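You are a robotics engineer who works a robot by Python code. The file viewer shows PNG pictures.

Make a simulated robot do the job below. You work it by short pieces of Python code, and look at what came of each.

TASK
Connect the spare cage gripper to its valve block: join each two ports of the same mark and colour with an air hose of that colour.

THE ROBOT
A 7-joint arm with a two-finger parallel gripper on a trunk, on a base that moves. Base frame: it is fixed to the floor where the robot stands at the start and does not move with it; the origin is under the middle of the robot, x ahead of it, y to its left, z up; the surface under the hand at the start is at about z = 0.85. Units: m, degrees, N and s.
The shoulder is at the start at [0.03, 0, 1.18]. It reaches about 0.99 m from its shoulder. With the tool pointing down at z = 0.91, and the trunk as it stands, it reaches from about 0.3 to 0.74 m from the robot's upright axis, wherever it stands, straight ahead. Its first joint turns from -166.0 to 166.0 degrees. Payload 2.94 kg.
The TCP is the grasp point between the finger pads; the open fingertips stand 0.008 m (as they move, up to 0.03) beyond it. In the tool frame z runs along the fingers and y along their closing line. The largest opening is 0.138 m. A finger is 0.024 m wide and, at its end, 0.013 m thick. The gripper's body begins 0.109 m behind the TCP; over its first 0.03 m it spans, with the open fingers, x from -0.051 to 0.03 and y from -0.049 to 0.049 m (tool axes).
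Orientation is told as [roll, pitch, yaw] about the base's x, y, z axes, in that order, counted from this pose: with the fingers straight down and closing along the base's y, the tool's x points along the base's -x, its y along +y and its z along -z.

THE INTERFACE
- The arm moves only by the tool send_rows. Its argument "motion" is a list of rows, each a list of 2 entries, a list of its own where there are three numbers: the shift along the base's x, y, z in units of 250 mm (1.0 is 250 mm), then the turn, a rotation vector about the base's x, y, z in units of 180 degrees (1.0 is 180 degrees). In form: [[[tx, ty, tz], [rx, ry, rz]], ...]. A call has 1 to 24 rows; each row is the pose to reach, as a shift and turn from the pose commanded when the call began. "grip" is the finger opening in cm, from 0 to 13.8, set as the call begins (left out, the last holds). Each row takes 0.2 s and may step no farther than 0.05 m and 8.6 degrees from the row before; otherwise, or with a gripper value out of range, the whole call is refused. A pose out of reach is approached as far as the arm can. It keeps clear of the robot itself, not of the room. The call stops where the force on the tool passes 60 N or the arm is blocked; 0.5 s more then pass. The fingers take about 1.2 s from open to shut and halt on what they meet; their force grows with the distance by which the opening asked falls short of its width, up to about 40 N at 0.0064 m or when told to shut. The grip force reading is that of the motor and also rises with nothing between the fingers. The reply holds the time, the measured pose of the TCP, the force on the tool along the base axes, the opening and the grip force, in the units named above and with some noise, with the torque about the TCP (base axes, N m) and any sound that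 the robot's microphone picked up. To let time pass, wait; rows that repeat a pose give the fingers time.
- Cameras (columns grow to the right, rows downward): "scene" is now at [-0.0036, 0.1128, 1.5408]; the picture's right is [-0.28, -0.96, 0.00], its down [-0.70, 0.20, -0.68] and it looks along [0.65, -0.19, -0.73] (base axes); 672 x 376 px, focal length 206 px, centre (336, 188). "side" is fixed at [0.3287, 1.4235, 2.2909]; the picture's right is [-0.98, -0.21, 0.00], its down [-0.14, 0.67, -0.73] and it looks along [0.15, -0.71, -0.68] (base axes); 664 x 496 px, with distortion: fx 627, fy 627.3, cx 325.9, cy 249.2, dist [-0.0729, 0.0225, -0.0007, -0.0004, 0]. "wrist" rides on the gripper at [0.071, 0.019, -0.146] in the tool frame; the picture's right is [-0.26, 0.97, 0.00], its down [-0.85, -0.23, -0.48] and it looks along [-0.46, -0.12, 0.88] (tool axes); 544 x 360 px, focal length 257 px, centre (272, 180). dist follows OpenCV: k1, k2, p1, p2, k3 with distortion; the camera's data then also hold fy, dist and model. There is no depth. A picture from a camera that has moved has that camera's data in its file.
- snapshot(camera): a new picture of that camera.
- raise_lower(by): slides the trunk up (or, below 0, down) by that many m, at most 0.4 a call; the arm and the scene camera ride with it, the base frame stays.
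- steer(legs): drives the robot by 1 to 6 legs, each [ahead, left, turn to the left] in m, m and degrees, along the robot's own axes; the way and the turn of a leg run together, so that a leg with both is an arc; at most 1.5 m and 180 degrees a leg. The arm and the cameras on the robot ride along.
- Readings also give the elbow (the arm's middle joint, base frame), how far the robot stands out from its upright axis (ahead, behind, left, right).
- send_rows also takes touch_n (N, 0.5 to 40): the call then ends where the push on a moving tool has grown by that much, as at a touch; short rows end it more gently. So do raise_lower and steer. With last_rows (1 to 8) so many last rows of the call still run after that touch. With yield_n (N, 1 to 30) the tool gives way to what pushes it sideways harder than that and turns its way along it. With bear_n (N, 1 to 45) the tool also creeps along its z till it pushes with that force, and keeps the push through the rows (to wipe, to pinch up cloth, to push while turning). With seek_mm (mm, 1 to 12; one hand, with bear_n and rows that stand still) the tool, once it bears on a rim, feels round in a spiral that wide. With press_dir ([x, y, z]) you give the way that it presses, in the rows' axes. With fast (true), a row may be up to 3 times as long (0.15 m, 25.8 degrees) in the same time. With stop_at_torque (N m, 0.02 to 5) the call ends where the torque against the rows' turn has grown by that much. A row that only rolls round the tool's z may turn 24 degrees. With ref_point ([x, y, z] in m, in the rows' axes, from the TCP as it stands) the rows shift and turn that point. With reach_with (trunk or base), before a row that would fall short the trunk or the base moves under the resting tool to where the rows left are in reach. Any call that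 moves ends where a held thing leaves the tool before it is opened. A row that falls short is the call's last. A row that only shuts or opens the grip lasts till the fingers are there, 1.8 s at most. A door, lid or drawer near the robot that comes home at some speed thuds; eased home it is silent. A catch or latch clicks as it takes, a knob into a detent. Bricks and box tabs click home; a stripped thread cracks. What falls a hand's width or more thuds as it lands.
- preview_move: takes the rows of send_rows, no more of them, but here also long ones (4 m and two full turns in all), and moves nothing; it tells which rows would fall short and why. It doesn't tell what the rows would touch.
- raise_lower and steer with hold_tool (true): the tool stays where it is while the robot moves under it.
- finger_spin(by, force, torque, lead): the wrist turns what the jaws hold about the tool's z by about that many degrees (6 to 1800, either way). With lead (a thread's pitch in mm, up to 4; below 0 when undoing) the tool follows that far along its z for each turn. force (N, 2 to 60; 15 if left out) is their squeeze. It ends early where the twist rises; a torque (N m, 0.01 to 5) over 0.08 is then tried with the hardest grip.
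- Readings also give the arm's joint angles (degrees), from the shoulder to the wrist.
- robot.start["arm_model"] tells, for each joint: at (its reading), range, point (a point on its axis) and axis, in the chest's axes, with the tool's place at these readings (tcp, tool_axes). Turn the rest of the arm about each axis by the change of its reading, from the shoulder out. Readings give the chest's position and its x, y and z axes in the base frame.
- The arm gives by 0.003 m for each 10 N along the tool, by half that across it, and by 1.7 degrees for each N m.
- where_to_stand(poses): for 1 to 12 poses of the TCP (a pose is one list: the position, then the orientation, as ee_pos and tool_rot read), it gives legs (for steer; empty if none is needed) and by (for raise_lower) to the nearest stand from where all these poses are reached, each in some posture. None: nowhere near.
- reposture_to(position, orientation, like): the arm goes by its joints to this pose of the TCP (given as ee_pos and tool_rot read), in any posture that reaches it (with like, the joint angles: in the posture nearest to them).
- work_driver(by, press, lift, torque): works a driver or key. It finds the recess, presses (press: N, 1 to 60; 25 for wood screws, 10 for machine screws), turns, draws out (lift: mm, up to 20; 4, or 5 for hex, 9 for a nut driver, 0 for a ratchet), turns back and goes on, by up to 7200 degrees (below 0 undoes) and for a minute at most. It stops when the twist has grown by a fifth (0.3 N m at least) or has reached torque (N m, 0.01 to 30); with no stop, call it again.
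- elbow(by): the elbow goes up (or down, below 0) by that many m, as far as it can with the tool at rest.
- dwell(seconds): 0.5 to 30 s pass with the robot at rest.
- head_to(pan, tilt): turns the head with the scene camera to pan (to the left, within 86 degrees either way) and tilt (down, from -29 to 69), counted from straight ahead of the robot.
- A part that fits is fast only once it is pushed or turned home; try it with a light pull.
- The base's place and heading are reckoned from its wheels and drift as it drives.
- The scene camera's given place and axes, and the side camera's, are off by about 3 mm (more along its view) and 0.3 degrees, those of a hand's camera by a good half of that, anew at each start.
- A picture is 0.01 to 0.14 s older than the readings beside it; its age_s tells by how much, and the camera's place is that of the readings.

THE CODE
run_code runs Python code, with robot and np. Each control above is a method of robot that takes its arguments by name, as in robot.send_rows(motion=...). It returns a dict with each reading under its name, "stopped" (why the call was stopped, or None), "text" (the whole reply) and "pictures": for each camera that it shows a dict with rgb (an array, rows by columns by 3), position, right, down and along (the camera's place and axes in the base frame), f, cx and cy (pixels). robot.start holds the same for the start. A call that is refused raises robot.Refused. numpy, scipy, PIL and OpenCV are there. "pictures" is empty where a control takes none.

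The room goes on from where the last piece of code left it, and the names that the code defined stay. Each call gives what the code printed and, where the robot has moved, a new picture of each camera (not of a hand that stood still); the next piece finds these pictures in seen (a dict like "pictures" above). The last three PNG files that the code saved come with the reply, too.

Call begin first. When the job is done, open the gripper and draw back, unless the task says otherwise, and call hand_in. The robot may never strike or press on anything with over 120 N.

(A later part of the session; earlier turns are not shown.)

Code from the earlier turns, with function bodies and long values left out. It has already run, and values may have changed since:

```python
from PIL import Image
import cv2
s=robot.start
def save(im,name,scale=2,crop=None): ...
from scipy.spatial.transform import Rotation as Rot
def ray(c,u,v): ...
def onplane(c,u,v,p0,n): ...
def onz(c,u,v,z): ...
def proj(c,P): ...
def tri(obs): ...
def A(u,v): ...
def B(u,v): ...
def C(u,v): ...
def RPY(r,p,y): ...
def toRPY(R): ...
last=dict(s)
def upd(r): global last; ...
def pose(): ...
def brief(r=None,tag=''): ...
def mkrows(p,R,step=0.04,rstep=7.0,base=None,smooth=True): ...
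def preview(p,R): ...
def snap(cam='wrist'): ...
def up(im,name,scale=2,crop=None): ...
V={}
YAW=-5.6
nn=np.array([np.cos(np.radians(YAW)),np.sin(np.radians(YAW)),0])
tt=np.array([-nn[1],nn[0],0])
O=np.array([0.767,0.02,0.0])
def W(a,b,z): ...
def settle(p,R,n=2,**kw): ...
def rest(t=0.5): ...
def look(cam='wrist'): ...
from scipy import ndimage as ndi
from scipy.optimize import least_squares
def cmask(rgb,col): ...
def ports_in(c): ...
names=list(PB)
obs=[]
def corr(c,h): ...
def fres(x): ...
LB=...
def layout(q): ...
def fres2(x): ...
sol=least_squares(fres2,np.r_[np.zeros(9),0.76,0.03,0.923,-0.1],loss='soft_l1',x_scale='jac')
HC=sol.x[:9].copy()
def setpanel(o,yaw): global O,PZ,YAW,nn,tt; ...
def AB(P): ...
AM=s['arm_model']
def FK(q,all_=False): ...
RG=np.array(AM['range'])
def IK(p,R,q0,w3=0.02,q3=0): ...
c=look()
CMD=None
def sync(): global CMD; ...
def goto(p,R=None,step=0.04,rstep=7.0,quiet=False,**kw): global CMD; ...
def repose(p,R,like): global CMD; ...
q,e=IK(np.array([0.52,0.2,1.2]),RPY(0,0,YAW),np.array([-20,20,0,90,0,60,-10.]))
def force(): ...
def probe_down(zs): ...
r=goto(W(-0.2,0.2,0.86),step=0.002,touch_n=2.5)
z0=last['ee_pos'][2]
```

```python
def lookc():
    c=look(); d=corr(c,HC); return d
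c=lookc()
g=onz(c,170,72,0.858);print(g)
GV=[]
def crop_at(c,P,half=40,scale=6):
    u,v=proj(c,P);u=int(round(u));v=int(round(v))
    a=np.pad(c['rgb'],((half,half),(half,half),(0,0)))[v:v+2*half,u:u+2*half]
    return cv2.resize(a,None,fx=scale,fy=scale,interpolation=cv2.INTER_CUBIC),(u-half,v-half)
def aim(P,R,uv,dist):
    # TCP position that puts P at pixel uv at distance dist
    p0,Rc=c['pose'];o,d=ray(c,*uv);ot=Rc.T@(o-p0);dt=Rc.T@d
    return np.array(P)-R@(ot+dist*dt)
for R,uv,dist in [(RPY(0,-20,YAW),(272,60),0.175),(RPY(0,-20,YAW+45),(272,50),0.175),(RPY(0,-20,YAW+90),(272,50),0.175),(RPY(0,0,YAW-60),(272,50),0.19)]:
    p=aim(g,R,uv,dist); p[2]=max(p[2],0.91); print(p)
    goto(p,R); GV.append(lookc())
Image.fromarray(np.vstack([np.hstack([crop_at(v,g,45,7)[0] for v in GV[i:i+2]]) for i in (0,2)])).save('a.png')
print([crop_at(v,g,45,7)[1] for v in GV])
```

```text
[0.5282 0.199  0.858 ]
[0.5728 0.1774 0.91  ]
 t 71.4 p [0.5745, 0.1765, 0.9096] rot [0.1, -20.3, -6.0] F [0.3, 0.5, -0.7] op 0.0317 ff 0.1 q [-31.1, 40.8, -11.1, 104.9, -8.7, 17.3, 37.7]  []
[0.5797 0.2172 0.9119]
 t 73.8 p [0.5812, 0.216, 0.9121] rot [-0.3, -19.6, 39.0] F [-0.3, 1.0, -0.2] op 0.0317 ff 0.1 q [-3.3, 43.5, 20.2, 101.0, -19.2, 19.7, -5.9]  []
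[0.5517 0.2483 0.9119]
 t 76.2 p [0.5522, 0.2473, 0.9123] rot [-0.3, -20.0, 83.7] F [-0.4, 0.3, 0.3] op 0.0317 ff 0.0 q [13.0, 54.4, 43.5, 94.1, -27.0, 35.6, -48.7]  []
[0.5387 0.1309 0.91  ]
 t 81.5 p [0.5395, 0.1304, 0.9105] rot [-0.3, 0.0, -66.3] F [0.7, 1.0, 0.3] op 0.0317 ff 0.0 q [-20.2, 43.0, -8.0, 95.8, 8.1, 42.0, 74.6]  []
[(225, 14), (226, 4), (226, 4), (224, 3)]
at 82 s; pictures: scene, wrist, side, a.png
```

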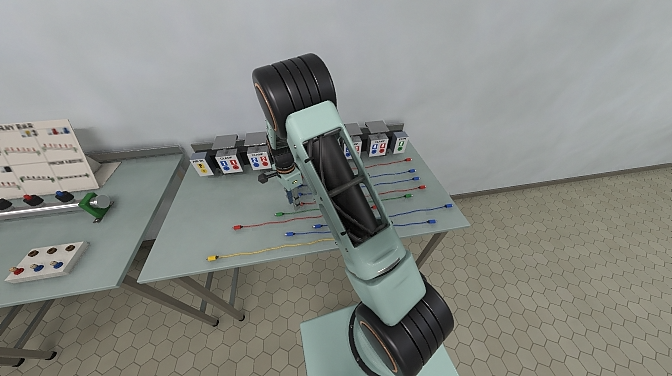

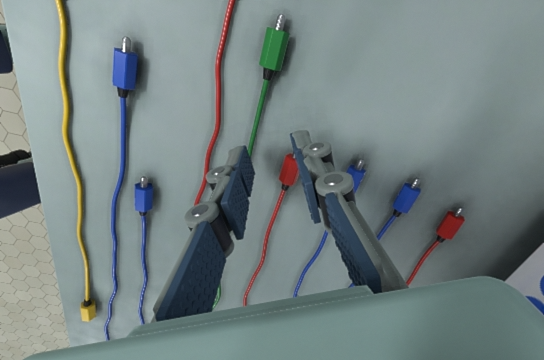

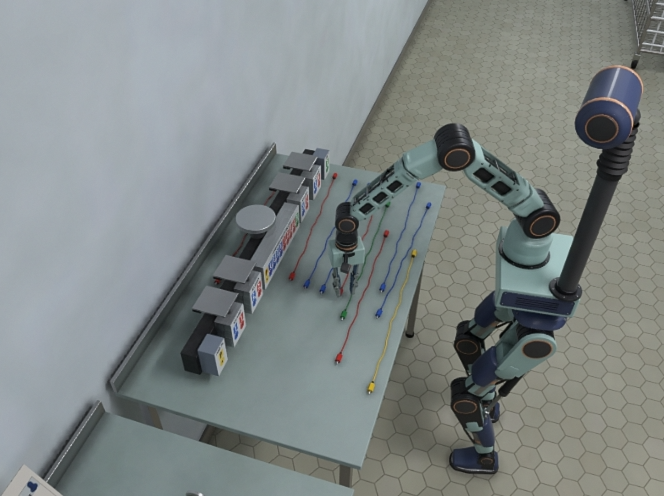

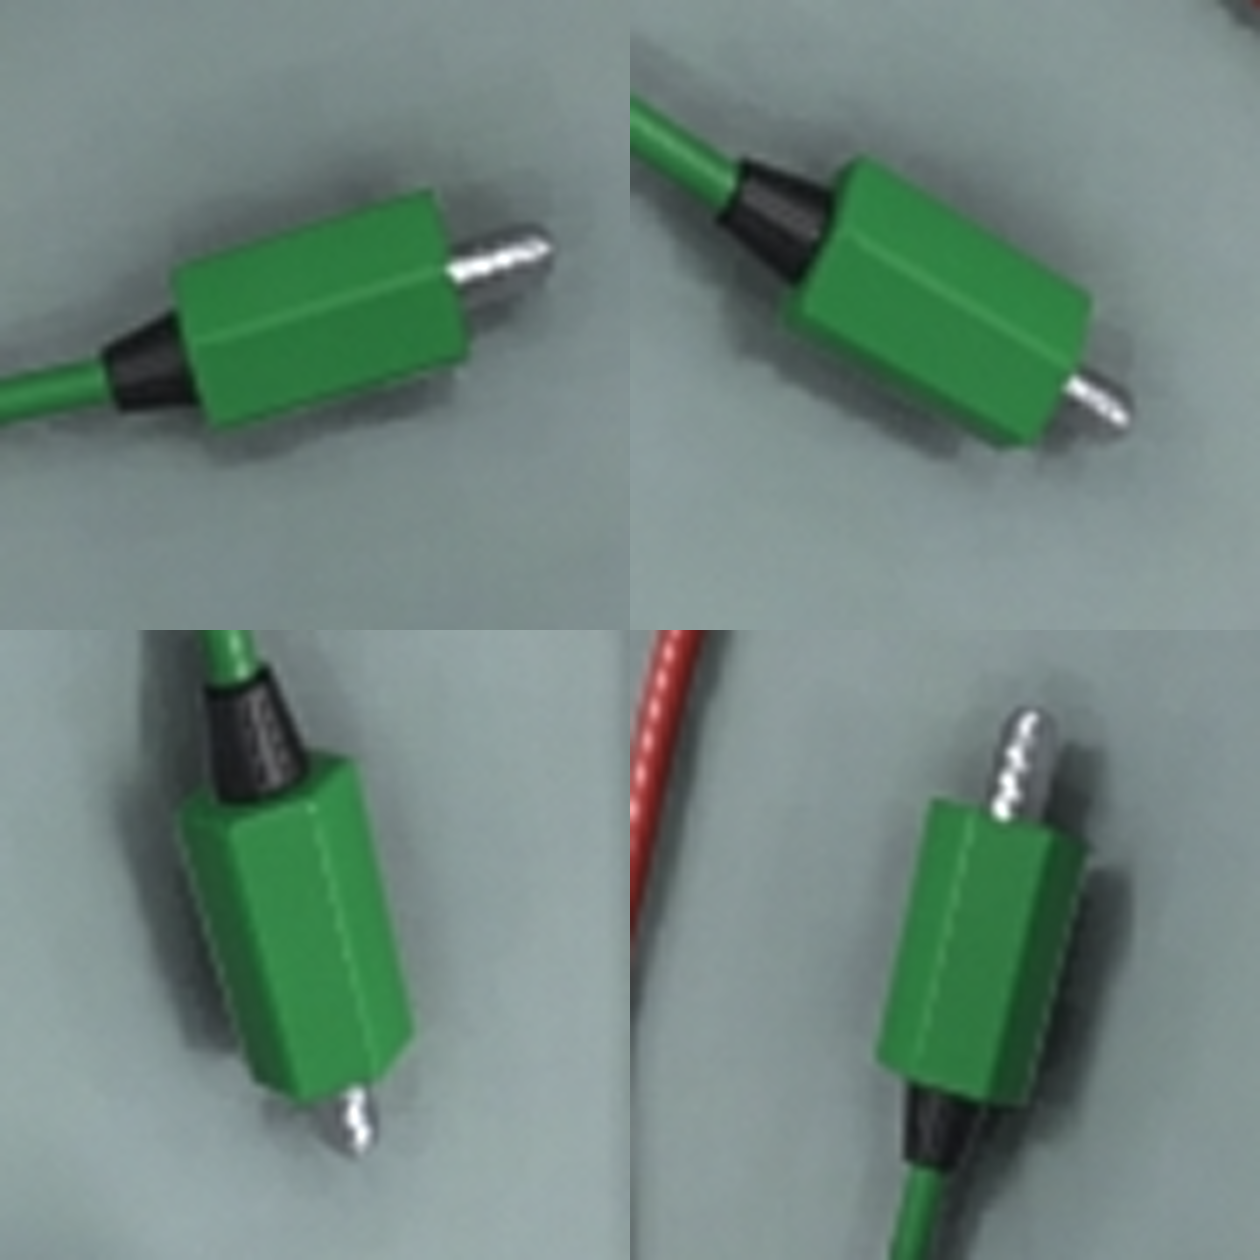

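```python
from scipy.spatial import ConvexHull
DIM=dict(R=0.008,L=0.024,pin=0.010,pr=0.003,boot=0.008,b0=0.0045,b1=0.003)
def frame(yaw,pitch=0,roll=0):
    return Rot.from_euler('ZYX',[yaw,pitch,roll],degrees=True).as_matrix()
def ring(x,r,n): a=np.arange(n)*2*np.pi/n; return np.stack([np.full(n,x),r*np.cos(a),r*np.sin(a)],1)
def parts(C,F,D=None):
    D=D or DIM;h=D['L']/2
    body=np.vstack([ring(-h,D['R'],6),ring(h,D['R'],6)])
    pin=np.vstack([ring(h,D['pr'],10),ring(h+D['pin']-0.002,D['pr'],10),ring(h+D['pin'],D['pr']*0.4,10)])
    boot=np.vstack([ring(-h,D['b0'],10),ring(-h-D['boot'],D['b1'],10)])
    return [C+p@F.T for p in (body,pin,boot)]
def hull2(c,P):
    uv=proj(c,P);return uv[ConvexHull(uv).vertices]
def sdf(poly,X):
    e=np.roll(poly,-1,0)-poly;n=np.stack([e[:,1],-e[:,0]],1);n/=np.linalg.norm(n,axis=1)[:,None]+1e-12
    return ((X@n.T)-(poly*n).sum(1)).max(1)
def softmask(rgb,col):
    a=rgb.astype(float);r,g,b=a[...,0],a[...,1],a[...,2]
    ch={'r':r-g,'b':b-(r+g)/2,'g':g-(r+b)/2,'y':(r+g)/2-b}[col]
    m=cmask(rgb,col)
    core=ndi.binary_erosion(m)
    if core.sum()==0: return m*1.0
    idx=ndi.distance_transform_edt(~core,return_distances=False,return_indices=True)
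    ref=ch[idx[0],idx[1]]
    bg={'r':-12,'b':5,'g':8,'y':-5}[col]
    out=np.clip((ch-bg)/np.maximum(ref-bg,10),0,1)*ndi.binary_dilation(m,iterations=2)
    return out
def prep(c,col,C,F,D=None,extra=None):
    B,Pn,Bt=[hull2(c,p) for p in parts(C,F,D)]
    lo=np.maximum(np.floor(B.min(0)-9).astype(int),0);hi=np.minimum(np.ceil(B.max(0)+9).astype(int),[543,359])
    if (hi-lo).min()<4: return None
    X=np.stack(np.meshgrid(np.arange(lo[0],hi[0]+1),np.arange(lo[1],hi[1]+1)),-1).reshape(-1,2)
    key='sm'+col
    if key not in c: c[key]=softmask(c['rgb'],col)
    m=c[key][X[:,1],X[:,0]]
    hose=hull2(c,C+np.vstack([ring(-0.02,0.003,8),ring(-0.04,0.006,8)])@F.T)
    w=(sdf(Pn,X)>1.5)&(sdf(Bt,X)>1.5)&(sdf(hose,X)>1)&(np.abs(sdf(B,X))<7)
    if extra is not None: w&=~extra[X[:,1],X[:,0]]
    return X[w].astype(float),m[w]
def silres(c,dat,C,F,D=None,soft=0.45):
    X,m=dat;d=sdf(hull2(c,parts(C,F,D)[0]),X)
    return 1/(1+np.exp(np.clip(d/soft,-30,30)))-m
def overlay(c,C,F,half=40,scale=7,D=None,marks=()):
    im,(x0,y0)=crop_at(c,C,half,scale);im=np.ascontiguousarray(im)
    for p,colr in zip(parts(C,F,D),[(255,255,255),(255,0,255),(0,255,255)]):
        h=(hull2(c,p)-[x0,y0]+0.5)*scale-0.5
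        cv2.polylines(im,[np.round(h).astype(np.int32)],True,colr,1,cv2.LINE_AA)
    for P in marks:
        u=((proj(c,P)-[x0,y0]+0.5)*scale-0.5).round().astype(int); cv2.drawMarker(im,tuple(int(t) for t in u),(0,255,0),cv2.MARKER_CROSS,14,1)
    return im
x=np.array([0.5282,0.199,0.857,84,0.008,0.024])
for soft in (2,1,0.45,0.45):
    def un(x): return x[:3],frame(x[3]),dict(DIM,R=x[4],L=x[5])
    dat=[prep(v,'g',*un(x)) for v in GV]
    so=least_squares(lambda x:np.concatenate([silres(v,d,*un(x),soft=soft) for v,d in zip(GV,dat)]),x,x_scale=[.001,.001,.001,3,.001,.001]);x=so.x;print(x,so.cost)
Image.fromarray(np.vstack([np.hstack([overlay(v,*un(x)[:2],D=un(x)[2]) for v in GV[i:i+2]]) for i in (0,2)])).save('a.png')
```

```text
[ 0.53    0.1988  0.8524 83.9271  0.0078  0.0235] 99.12071445487136
[ 0.53    0.1988  0.8525 83.8978  0.0079  0.0237] 48.73382962157702
[ 0.53    0.1987  0.8525 83.8752  0.0079  0.0238] 50.303439944424184
[ 0.53    0.1988  0.8525 83.8638  0.0079  0.0238] 50.35404887049768
at 82 s; pictures: a.png
```

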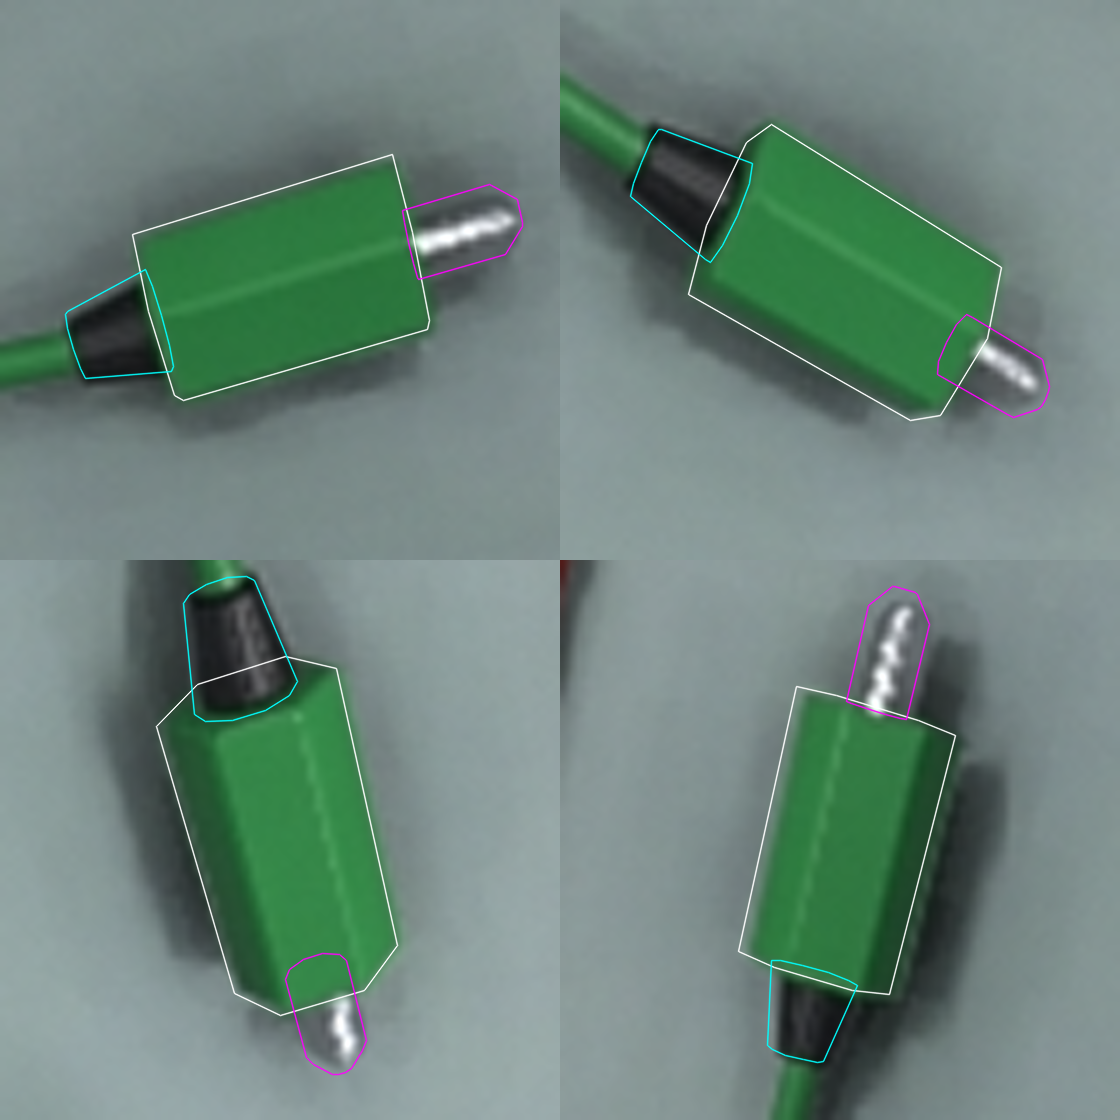

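```python
def uncorr(c):
    # invert corr(HC)
    M2=np.stack([c['right'],c['down'],c['along']],1);M=M2@Rot.from_rotvec(HC[3:6]).as_matrix().T
    d=dict(c);d['position']=c['position']-M@HC[:3];d['right'],d['down'],d['along']=M.T;d['f']=c['f']/(1+HC[6]);d['cx']=272.;d['cy']=180.;return d
GR=[uncorr(v) for v in GV]
def fres3(x):
    h=x[:9];q=x[13:]
    C=np.array([q[0],q[1],0.8501+0.866*q[3]]);F=frame(q[2]);D=dict(DIM,R=q[3],L=q[4])
    return np.concatenate([fres2(x[:13])]+[silres(corr(v,h),d,C,F,D)*1.2 for v,d in zip(GR,dat)])
sig=np.array([.002,.002,.003,.004,.004,.004,0.003,0.5,0.5])
so=least_squares(fres3,np.r_[sol.x,0.5295,0.1988,83.9,0.0077,0.0233],loss='soft_l1',x_scale='jac');print(so.x,so.cost)
print(fres2(so.x[:13])[:-9].reshape(-1,2).std(0)*0.3)
def toolpts(c,P): p,R=c['pose'];return p+np.array(P)@R.T
for h in (np.zeros(9),HC,so.x[:9]):
    v=corr(GR[0],h); print(proj(v,toolpts(v,[[.012,.0158,.0291],[.012,-.0158,.0291],[-.012,-.0158,.0291]])).ravel())
save(GR[0],'a.png',10,(220,115,330,195))
```

```text
[-0.0005  0.0013  0.0005 -0.001   0.0005 -0.0002  0.0073 -0.3176  0.0806  0.7619  0.0282  0.9246 -0.1056  0.5302  0.1978 84.0808  0.0078  0.0234] 157.4402213288498
[0.6119 0.3331]
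[287.6848 137.261  245.482  148.1995 255.1341 176.4321]
[287.1536 137.6307 244.4301 148.6612 254.2281 177.1692]
[288.116  134.8165 245.4628 145.8979 255.174  174.5223]
at 82 s; pictures: a.png
```

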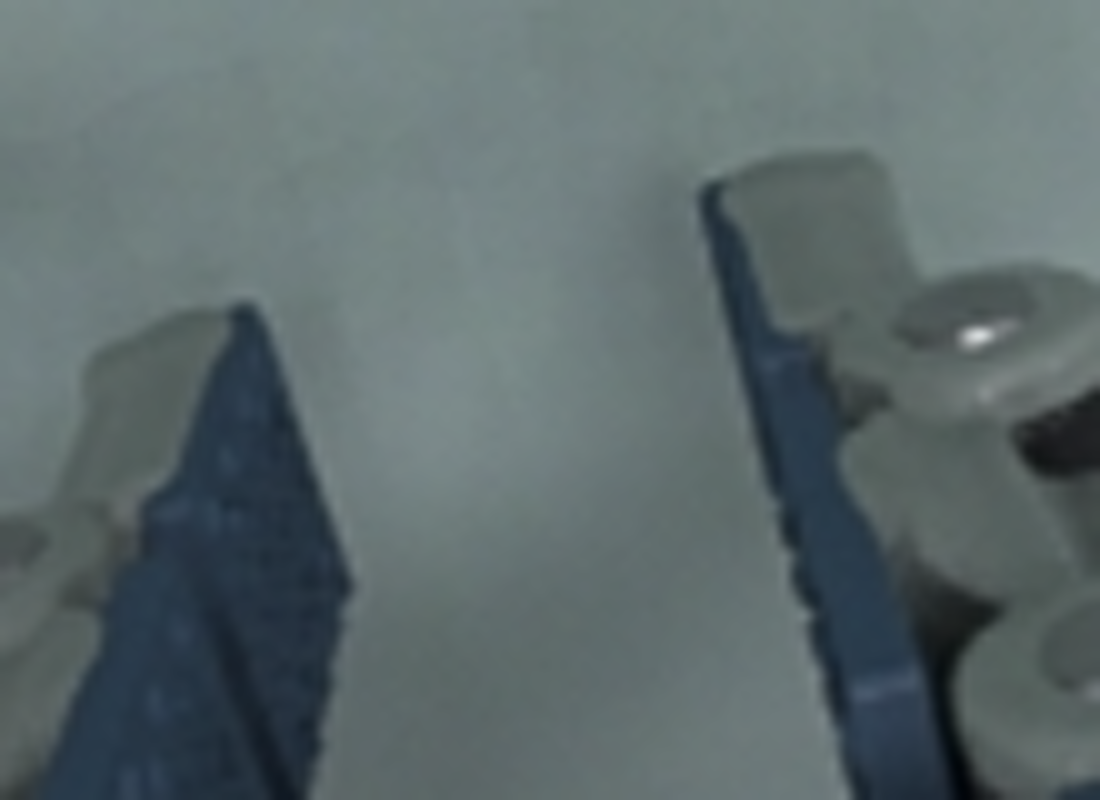

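```python
FO=np.array([[289.5,133.3],[244.8,145.0],[255.0,173.2]])
def fres4(x):
    v=corr(GR[0],x[:9]);y=0.01585+x[-1]
    r=proj(v,toolpts(v,[[.012,y,.0291],[.012,-y,.0291],[-.012,-y,.0291]]))-FO
    return np.r_[fres3(x[:-1]),r.ravel()/0.3]
so2=least_squares(fres4,np.r_[so.x,0.0007],loss='soft_l1',x_scale='jac');print(so2.x,so2.cost,fres4(so2.x)[-6:]*.3)
print(fres2(so2.x[:13])[:-9].reshape(-1,2).std(0)*0.3)
HC=so2.x[:9].copy();setpanel(so2.x[9:12],np.degrees(so2.x[12]));print(O,YAW,PZ)
DIM.update(R=0.0078,L=0.0234,pin=0.0098,pr=0.0027,b0=0.0042,b1=0.0027)
q=so2.x[13:];C=np.array([q[0],q[1],0.8501+0.866*q[3]]);F=frame(q[2])
Image.fromarray(np.vstack([np.hstack([overlay(corr(v,HC),C,F) for v in GR[i:i+2]]) for i in (0,2)])).save('a.png')
```

```text
[-0.0006  0.0016 -0.0001 -0.0006  0.0002 -0.0001  0.0098 -0.4681 -0.0868  0.762   0.0281  0.9249 -0.1056  0.5303  0.1978 84.0673  0.0078  0.0234  0.0005] 167.54153629267395 [-0.5695  0.8451  0.0199  0.6171 -0.4514  1.0122]
[0.6253 0.3236]
[0.762  0.0281 0.    ] -6.051180844469378 0.9249297207087682
at 82 s; pictures: a.png
```

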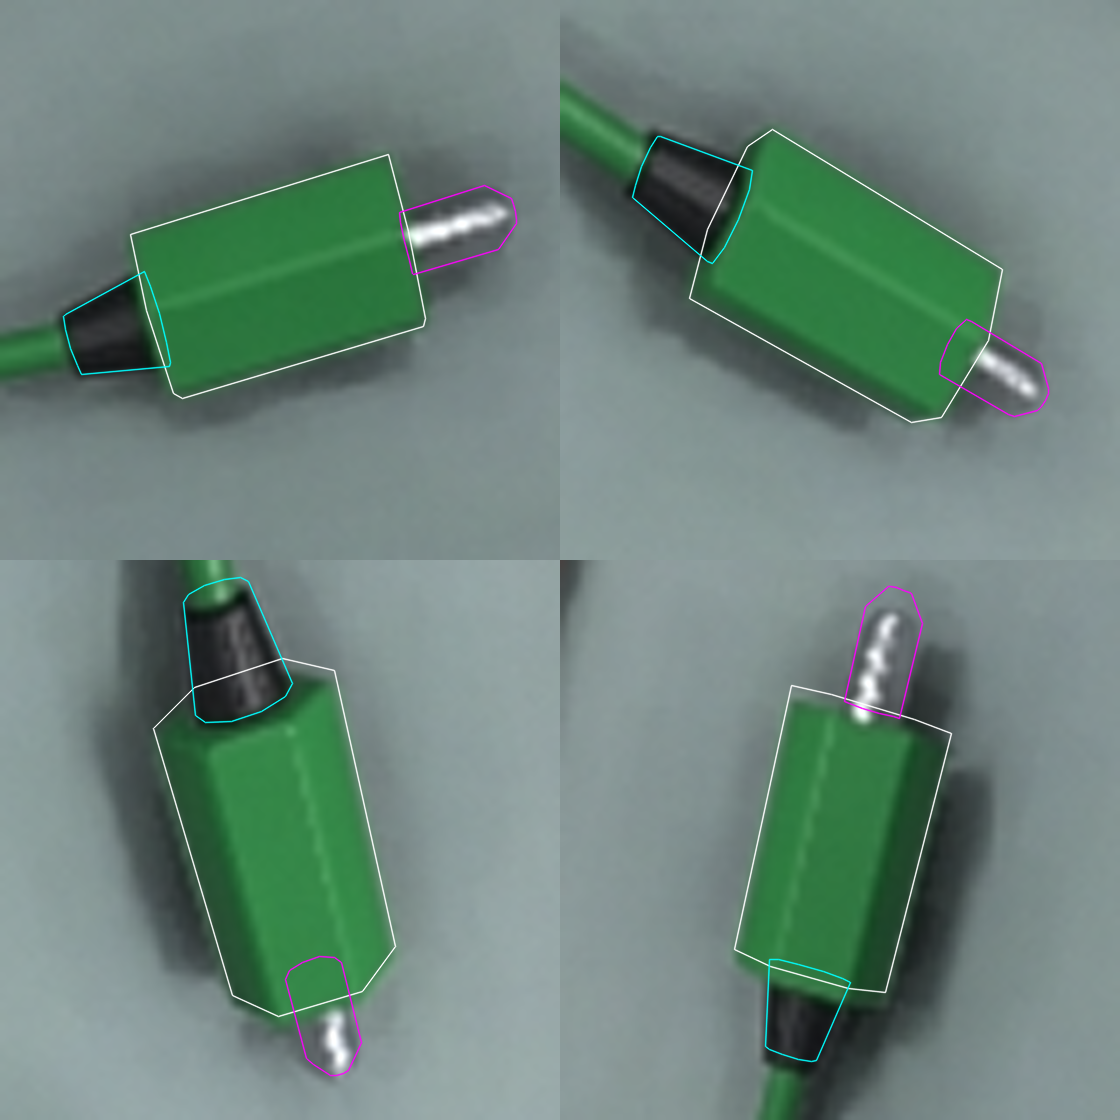

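```python
goto([0.5,0.1,1.1],RPY(0,-10,0))
r=upd(robot.head_to(pan=0,tilt=69));
c1=snap('scene');c2=snap('side')
save(c1,'a.png',2);save(c2,'b.png',3,(330,170,620,496))
```

```text
t 84.4 p [0.4991, 0.1003, 1.0993] rot [-0.3, -10.0, -0.3] F [0.2, -1.1, 0.6] op 0.0317 ff 0.0 q [-10.8, 13.6, 3.1, 108.0, -4.5, 48.9, 16.7]  []
at 86 s; pictures: scene, wrist, side, a.png, b.png
```

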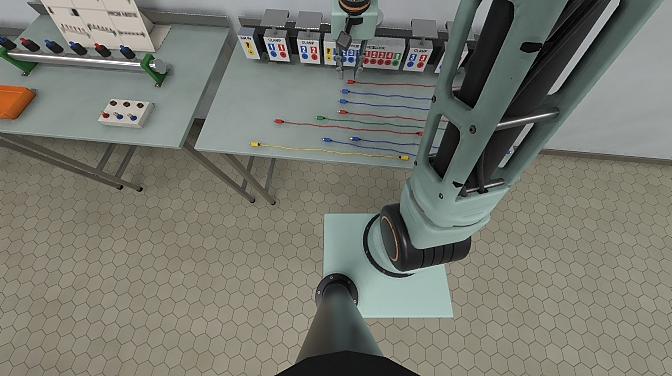

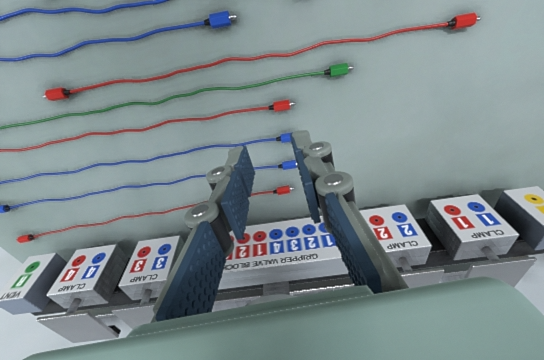

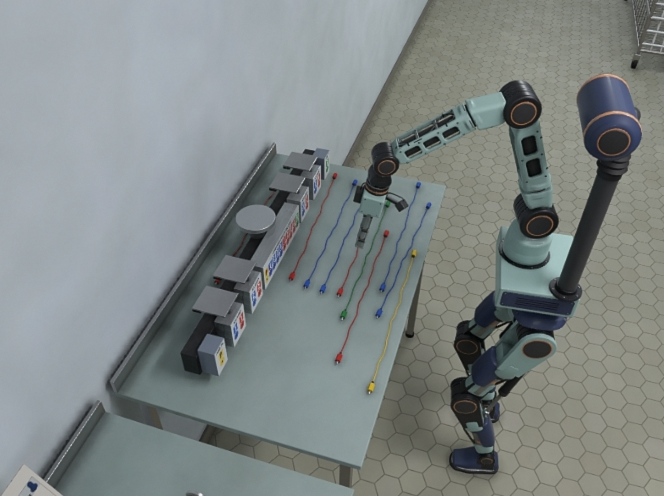

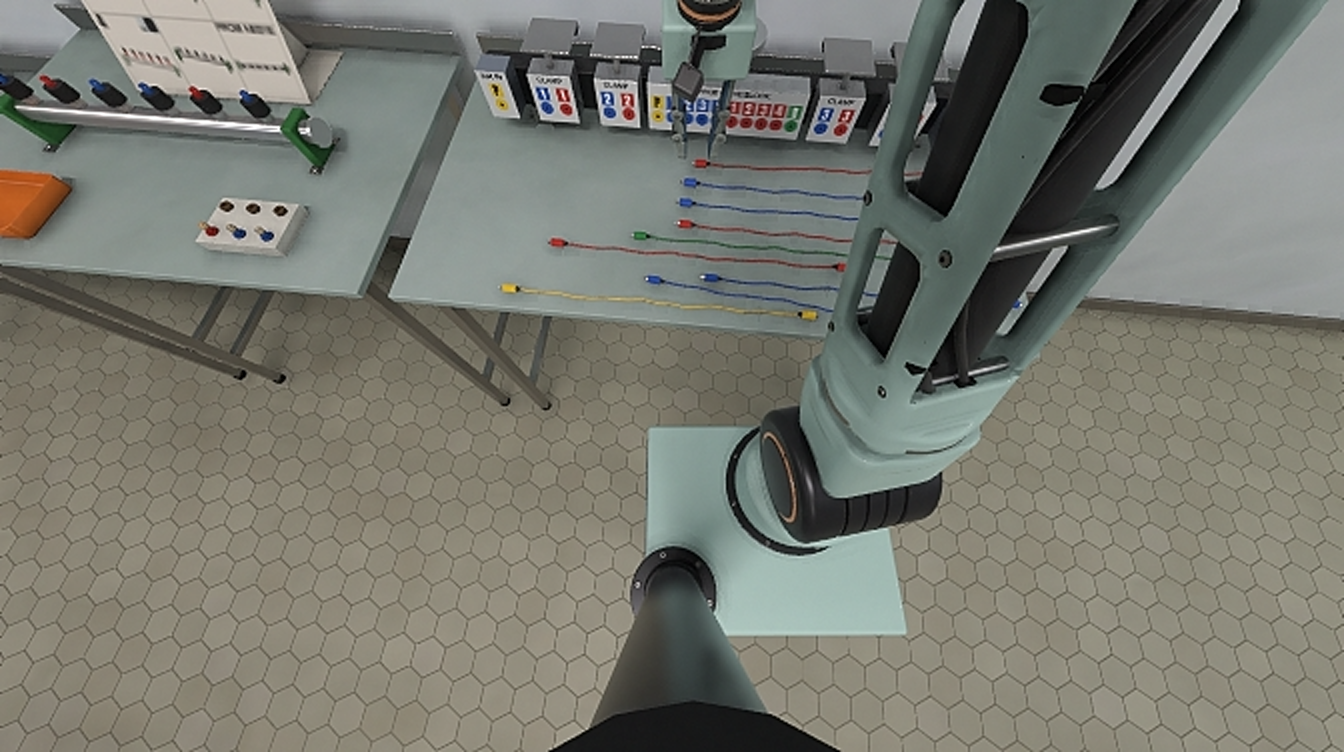

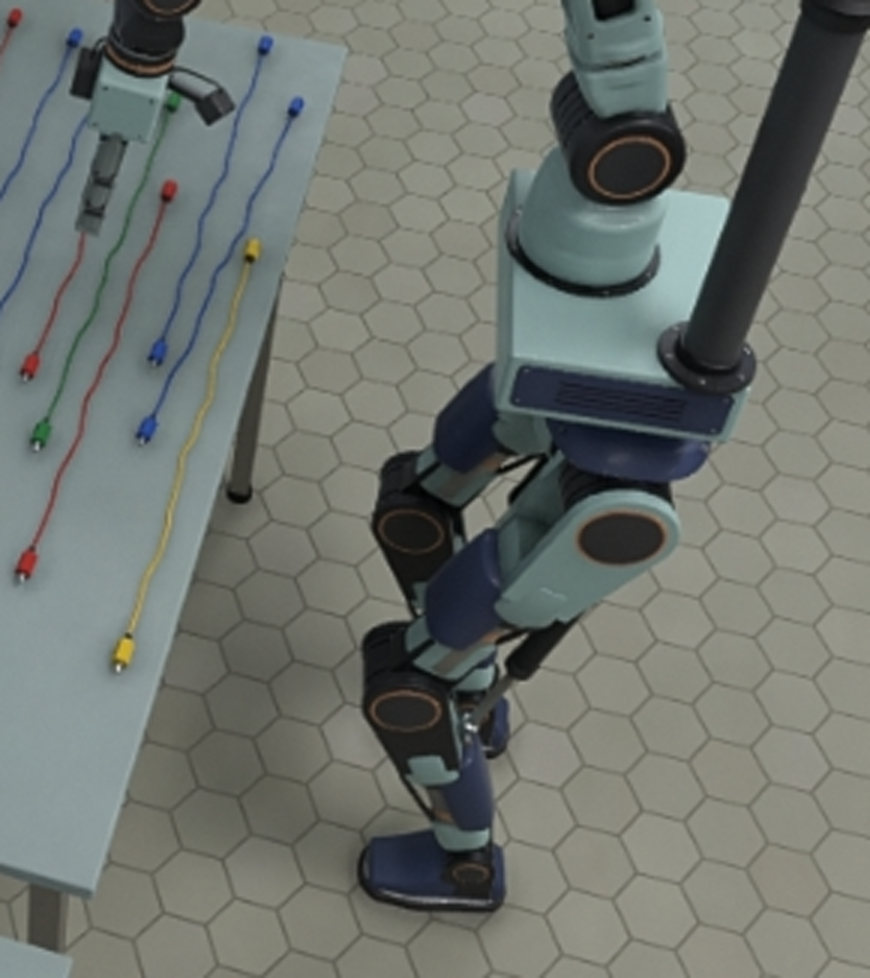

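```python
def S1(u,v):return (c1,(u+.5)/2-.5,(v+.5)/2-.5)
def S2(u,v):return (c2,330+(u+.5)/3-.5,170+(v+.5)/3-.5)
print('torso FL',tri([S1(649,428),S2(508,360)]))
print('torso RR',tri([S1(905,633),S2(728,200)]))
print('table FL',tri([S1(391,297),S2(95,885)]))
print('knee',onplane(*S2(365,690),[0,0.13,0],np.array([0,1.,0])),onplane(*S2(405,708),[0,0.17,0],np.array([0,1.,0])))
print('thigh',onplane(*S2(430,580),[0,0.13,0],np.array([0,1.,0])),onplane(*S2(490,535),[0,0.13,0],np.array([0,1.,0])))
print('toe',onz(*S2(360,880),0.01))
print('legs',AB(onz(*S1(546,405),0)),AB(onz(*S2(240,497),0)))
print('edges',[AB(onz(*S1(u,v),0.85)) for u,v in [(391,297),(820,337)]],AB(onz(*S2(346,48),0.85)),AB(tri([A(934,95),B(345,38)])[0]))
print('robot',AB([0,0,0]))
```

```text
torso FL (array([0.1031, 0.1622, 1.0255]), [0.0039, 0.0039])
torso RR (array([-0.1112, -0.0982,  1.0383]), [0.0025, 0.0025])
table FL (array([0.3986, 0.6629, 0.8489]), [0.0034, 0.0034])
knee [0.1571 0.13   0.4233] [0.1141 0.17   0.4594]
thigh [0.1183 0.13   0.6459] [0.0708 0.13   0.7364]
toe [0.1045 0.1403 0.01  ]
legs [-0.3751  0.5568  0.    ] [-0.3716 -0.5491  0.    ]
edges [array([-0.4325,  0.5923,  0.85  ]), array([-0.4315, -0.2051,  0.85  ])] [-0.418  -0.5986  0.85  ] [ 0.2683 -0.592   0.9021]
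robot [-0.7548 -0.1083  0.    ]
at 86 s; pictures: none, as the robot has not moved
```

```python
def steer(legs,**kw):
    t0=last['time']
    r=upd(robot.steer(legs=legs,**kw)); rest(); sync()
    print('steer',legs,'dt',round(r['time']-t0,1),r['stopped'],r['robot x, y, heading'],'AB',AB([*r['robot x, y, heading'][:2],0]))
    return r
r=steer([[-0.04,0,0]])
r=steer([[0.04,0,0]])
r=steer([[0,0,-6.0]])
r=steer([[0,0.11,0]])
r=steer([[0.03,0,0]])
print(r['text'])
```

```text
steer [[-0.04, 0, 0]] dt 1.1 None [-0.0413, -0.0012, 0.1] AB [-0.7957 -0.1138  0.    ]
steer [[0.04, 0, 0]] dt 1.2 None [0.0018, -0.0003, -0.3] AB [-0.753  -0.1084  0.    ]
steer [[0, 0, -6.0]] dt 1.0 None [0.0027, -0.0018, -6.0] AB [-0.7519 -0.1098  0.    ]
steer [[0, 0.11, 0]] dt 1.9 None [0.0113, 0.1144, -5.7] AB [-0.7556  0.0067  0.    ]
steer [[0.03, 0, 0]] dt 1.1 None [0.0454, 0.1073, -6.1] AB [-0.721   0.0032  0.    ]
time: 93.9
ee_pos: [0.5501, 0.157, 1.0995]
tool_rot: [-0.3, -9.9, -5.9]
force: [0.4, -0.2, 0.4]
torque: [-0.02, -0.03, -0.01]
opening: 0.0317
finger_force: 0.1
joint angles: [-10.7, 13.7, 3.1, 107.9, -4.4, 48.9, 16.2]
elbow: [0.1905, 0.1182, 1.5215]
trunk travel left (down, up): [-0.401, 0.053]
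robot x, y, heading: [0.0454, 0.1073, -6.1]
stands out: [0.529, 0.283, 0.283, 0.283]
chest position: [0.0417, 0.1096, 1.18]
chest axes: [[0.9946, -0.1034, -0.0003], [0.1034, 0.9946, 0.0], [0.0003, 0.0, 1.0]]
head pan, tilt: [0.0, 68.8]
at 94 s; pictures: scene, wrist, side
```

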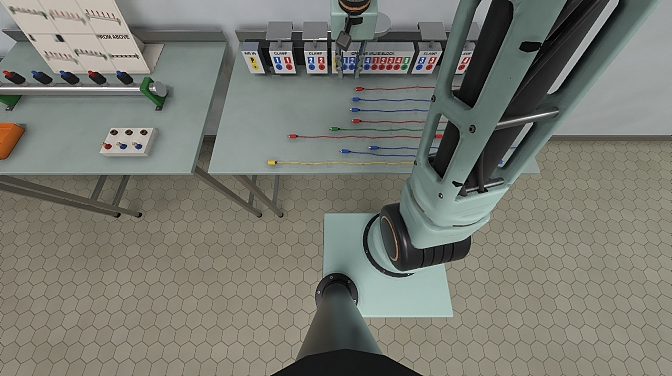

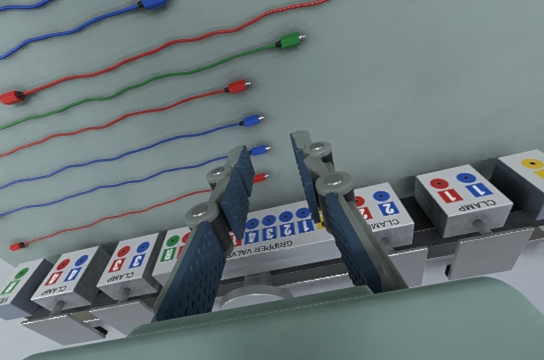

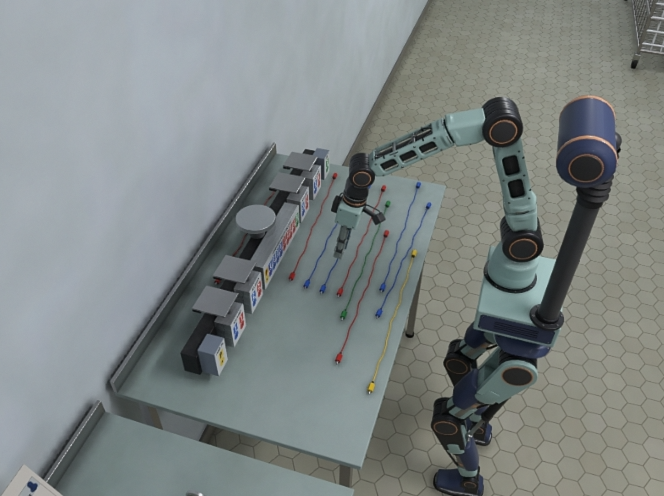

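```python
goto(W(-0.25,0.1,1.2),RPY(0,-20,YAW))
r=steer([[0.04,0,0]])
r=steer([[0.04,0,0]])
r=steer([[0.03,0,0]])
r=upd(robot.head_to(pan=0,tilt=60));
c1=snap('scene');c2=snap('side')
save(c2,'b.png',3,(330,170,620,496))
```

```text
t 97.3 p [0.5254, 0.1535, 1.2005] rot [-0.1, -20.2, -5.9] F [0.2, 0.3, 0.7] op 0.0317 ff 0.1 q [75.1, 17.2, 102.8, 111.6, -30.9, 56.9, 39.3]  []
steer [[0.04, 0, 0]] dt 1.1 None [0.0811, 0.1085, -6.0] AB [-0.6856  0.0082  0.    ]
steer [[0.04, 0, 0]] dt 1.1 None [0.1188, 0.1035, -6.2] AB [-0.6476  0.0072  0.    ]
steer [[0.03, 0, 0]] dt 1.1 None [0.1492, 0.0975, -6.0] AB [-0.6167  0.0044  0.    ]
at 103 s; pictures: scene, wrist, side, b.png
```

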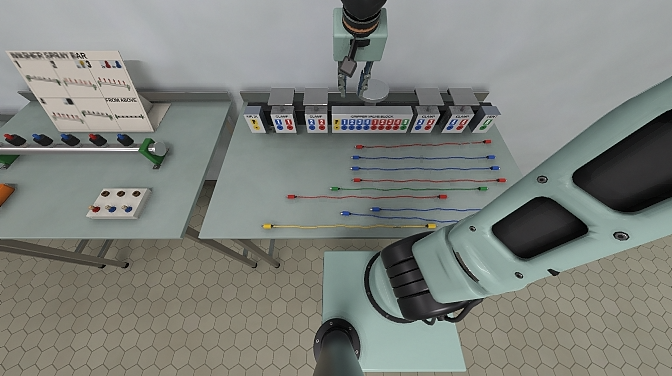

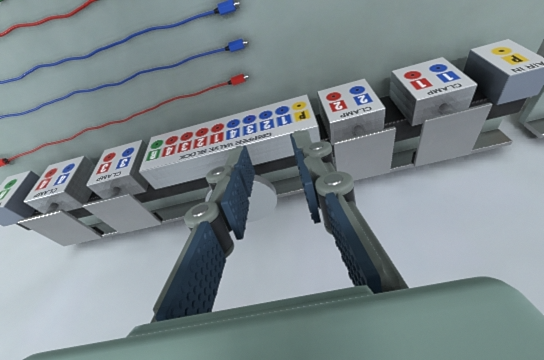

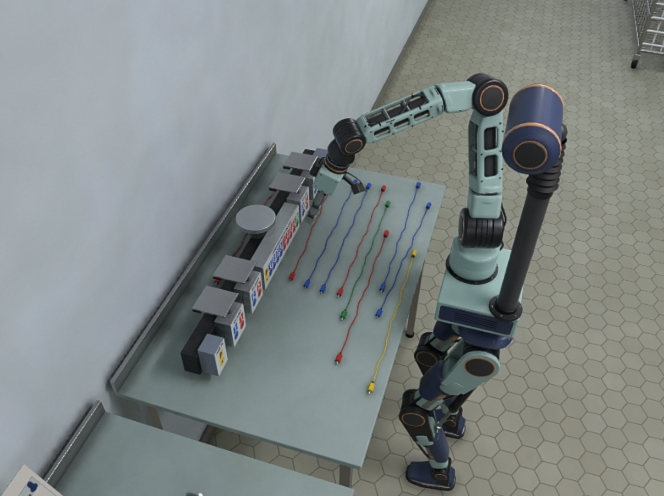

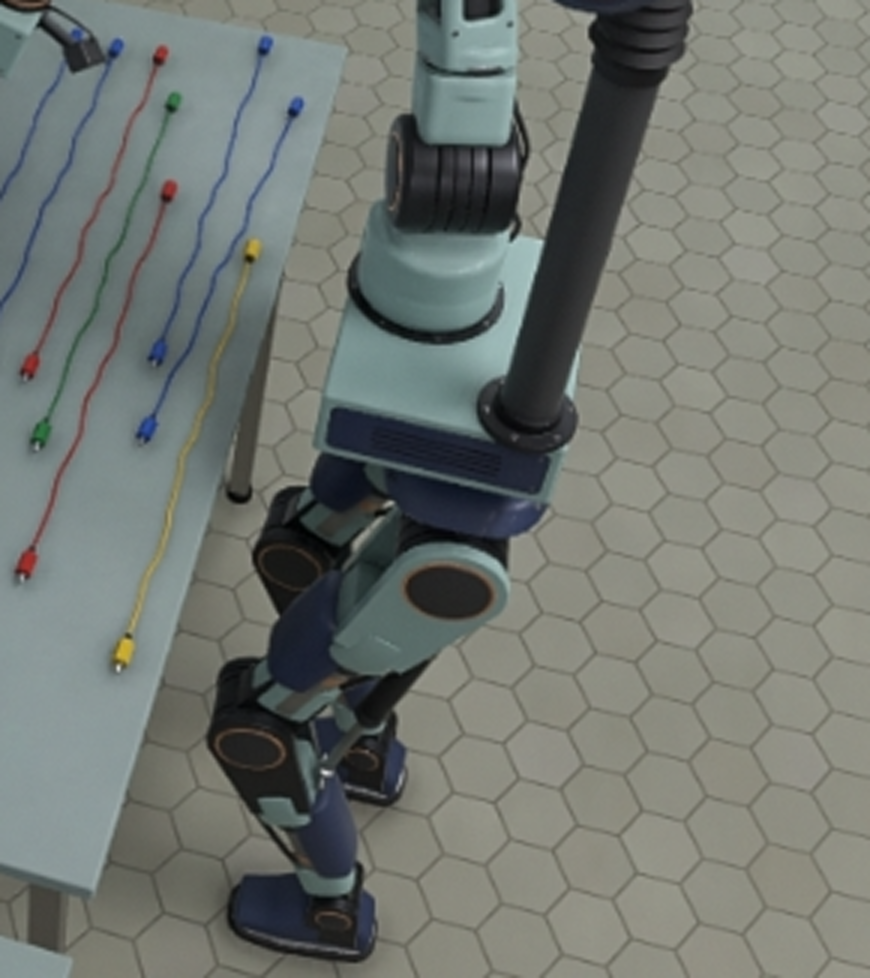

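```python
print(preview(W(0.10,0.1,1.16),RPY(0,-15,YAW))['text'])
r=goto(W(0.10,0.1,1.16),RPY(0,-15,YAW),grip=9)
c=lookc(); V['h1']=c; up(c,'a.png',2.5)
```

```text
every row is in reach
 t 105.1 p [0.8718, 0.1185, 1.1594] rot [0.1, -14.6, -6.0] F [-0.9, 0.3, -0.7] op 0.0894 ff 0.1 q [13.8, 52.3, 56.3, 51.7, -47.8, 79.0, 27.5]  []
at 106 s; pictures: scene, wrist, side, a.png
```

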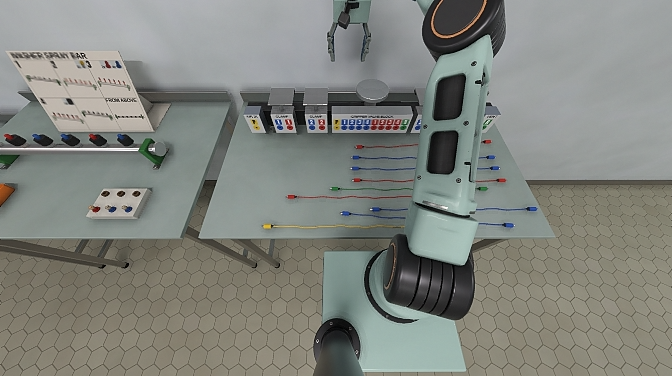

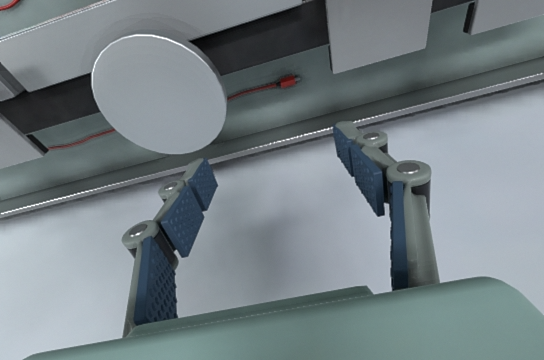

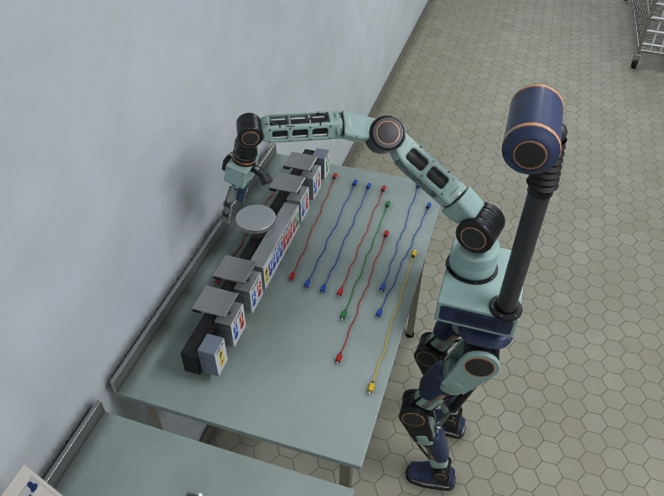

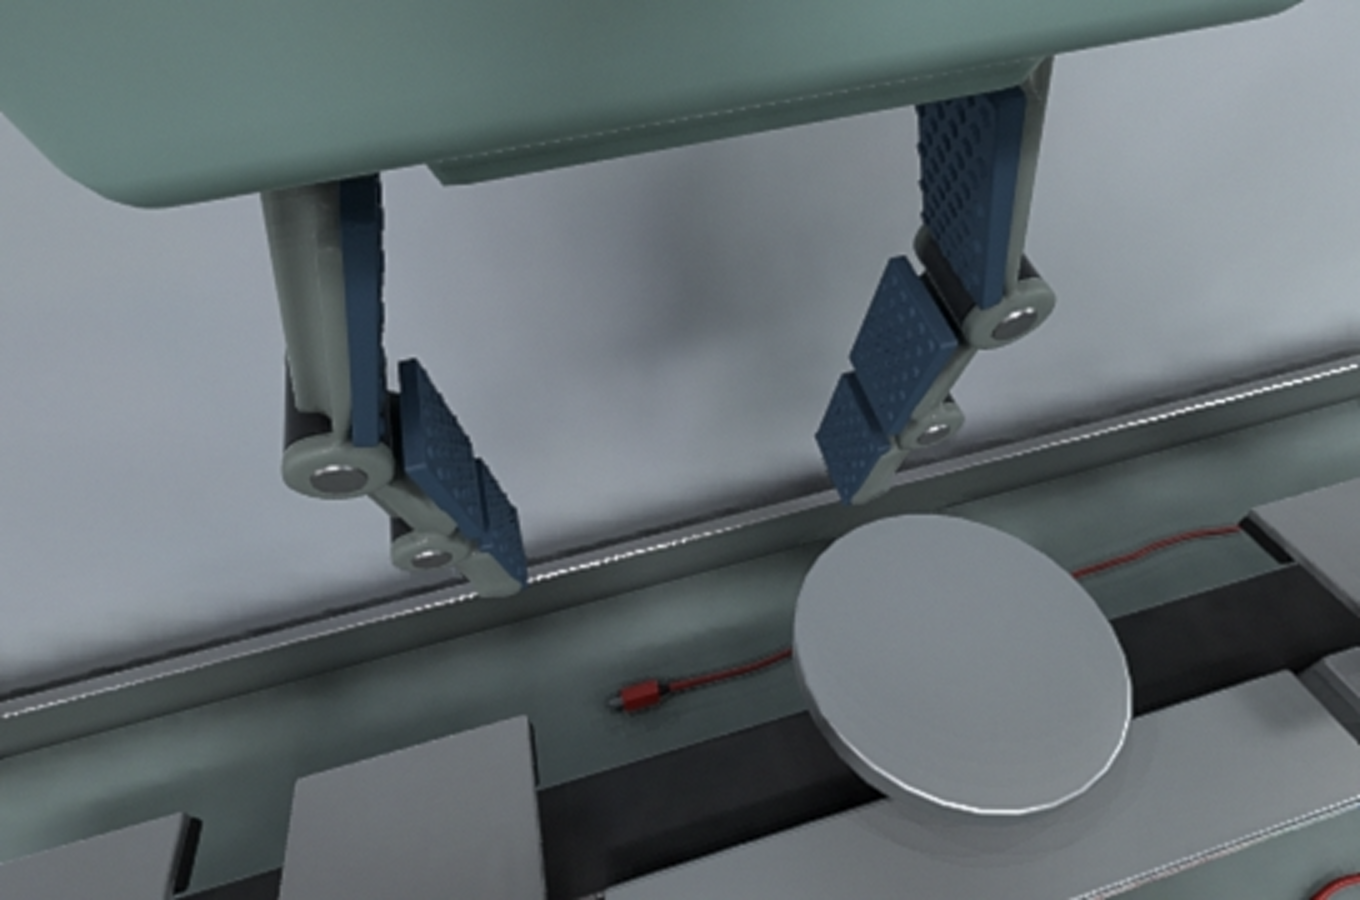

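```python
for k,(a,b) in {'h2':(0.10,0.2),'h3':(0.1,-0.1),'h4':(0.05,-0.33)}.items():
    t=preview(W(a,b,1.16),RPY(0,-15,YAW))['text']
    if 'every' not in t: print(t); continue
    r=goto(W(a,b,1.16),RPY(0,-15,YAW))
    V[k]=lookc(); save(V[k],k+'.png',2.5,(0,0,544,240))
```

```text
t 106.6 p [0.8813, 0.2154, 1.1604] rot [0.0, -14.9, -6.2] F [0.2, 0.3, 0.2] op 0.0894 ff 0.0 q [0.0, 56.2, 54.3, 41.4, -50.7, 83.1, 32.9]  []
 t 109.1 p [0.8498, -0.081, 1.16] rot [0.4, -14.9, -6.0] F [0.1, -0.5, 0.0] op 0.0894 ff 0.1 q [33.5, 53.2, 59.5, 52.2, -45.8, 77.9, 9.6]  []
 t 111.2 p [0.777, -0.3042, 1.1605] rot [0.4, -15.0, -6.0] F [-0.4, 1.3, -1.0] op 0.0894 ff 0.1 q [45.8, 60.8, 59.7, 33.1, -45.1, 85.5, -17.1]  []
at 112 s; pictures: scene, wrist, side, h2.png, h3.png, h4.png
```

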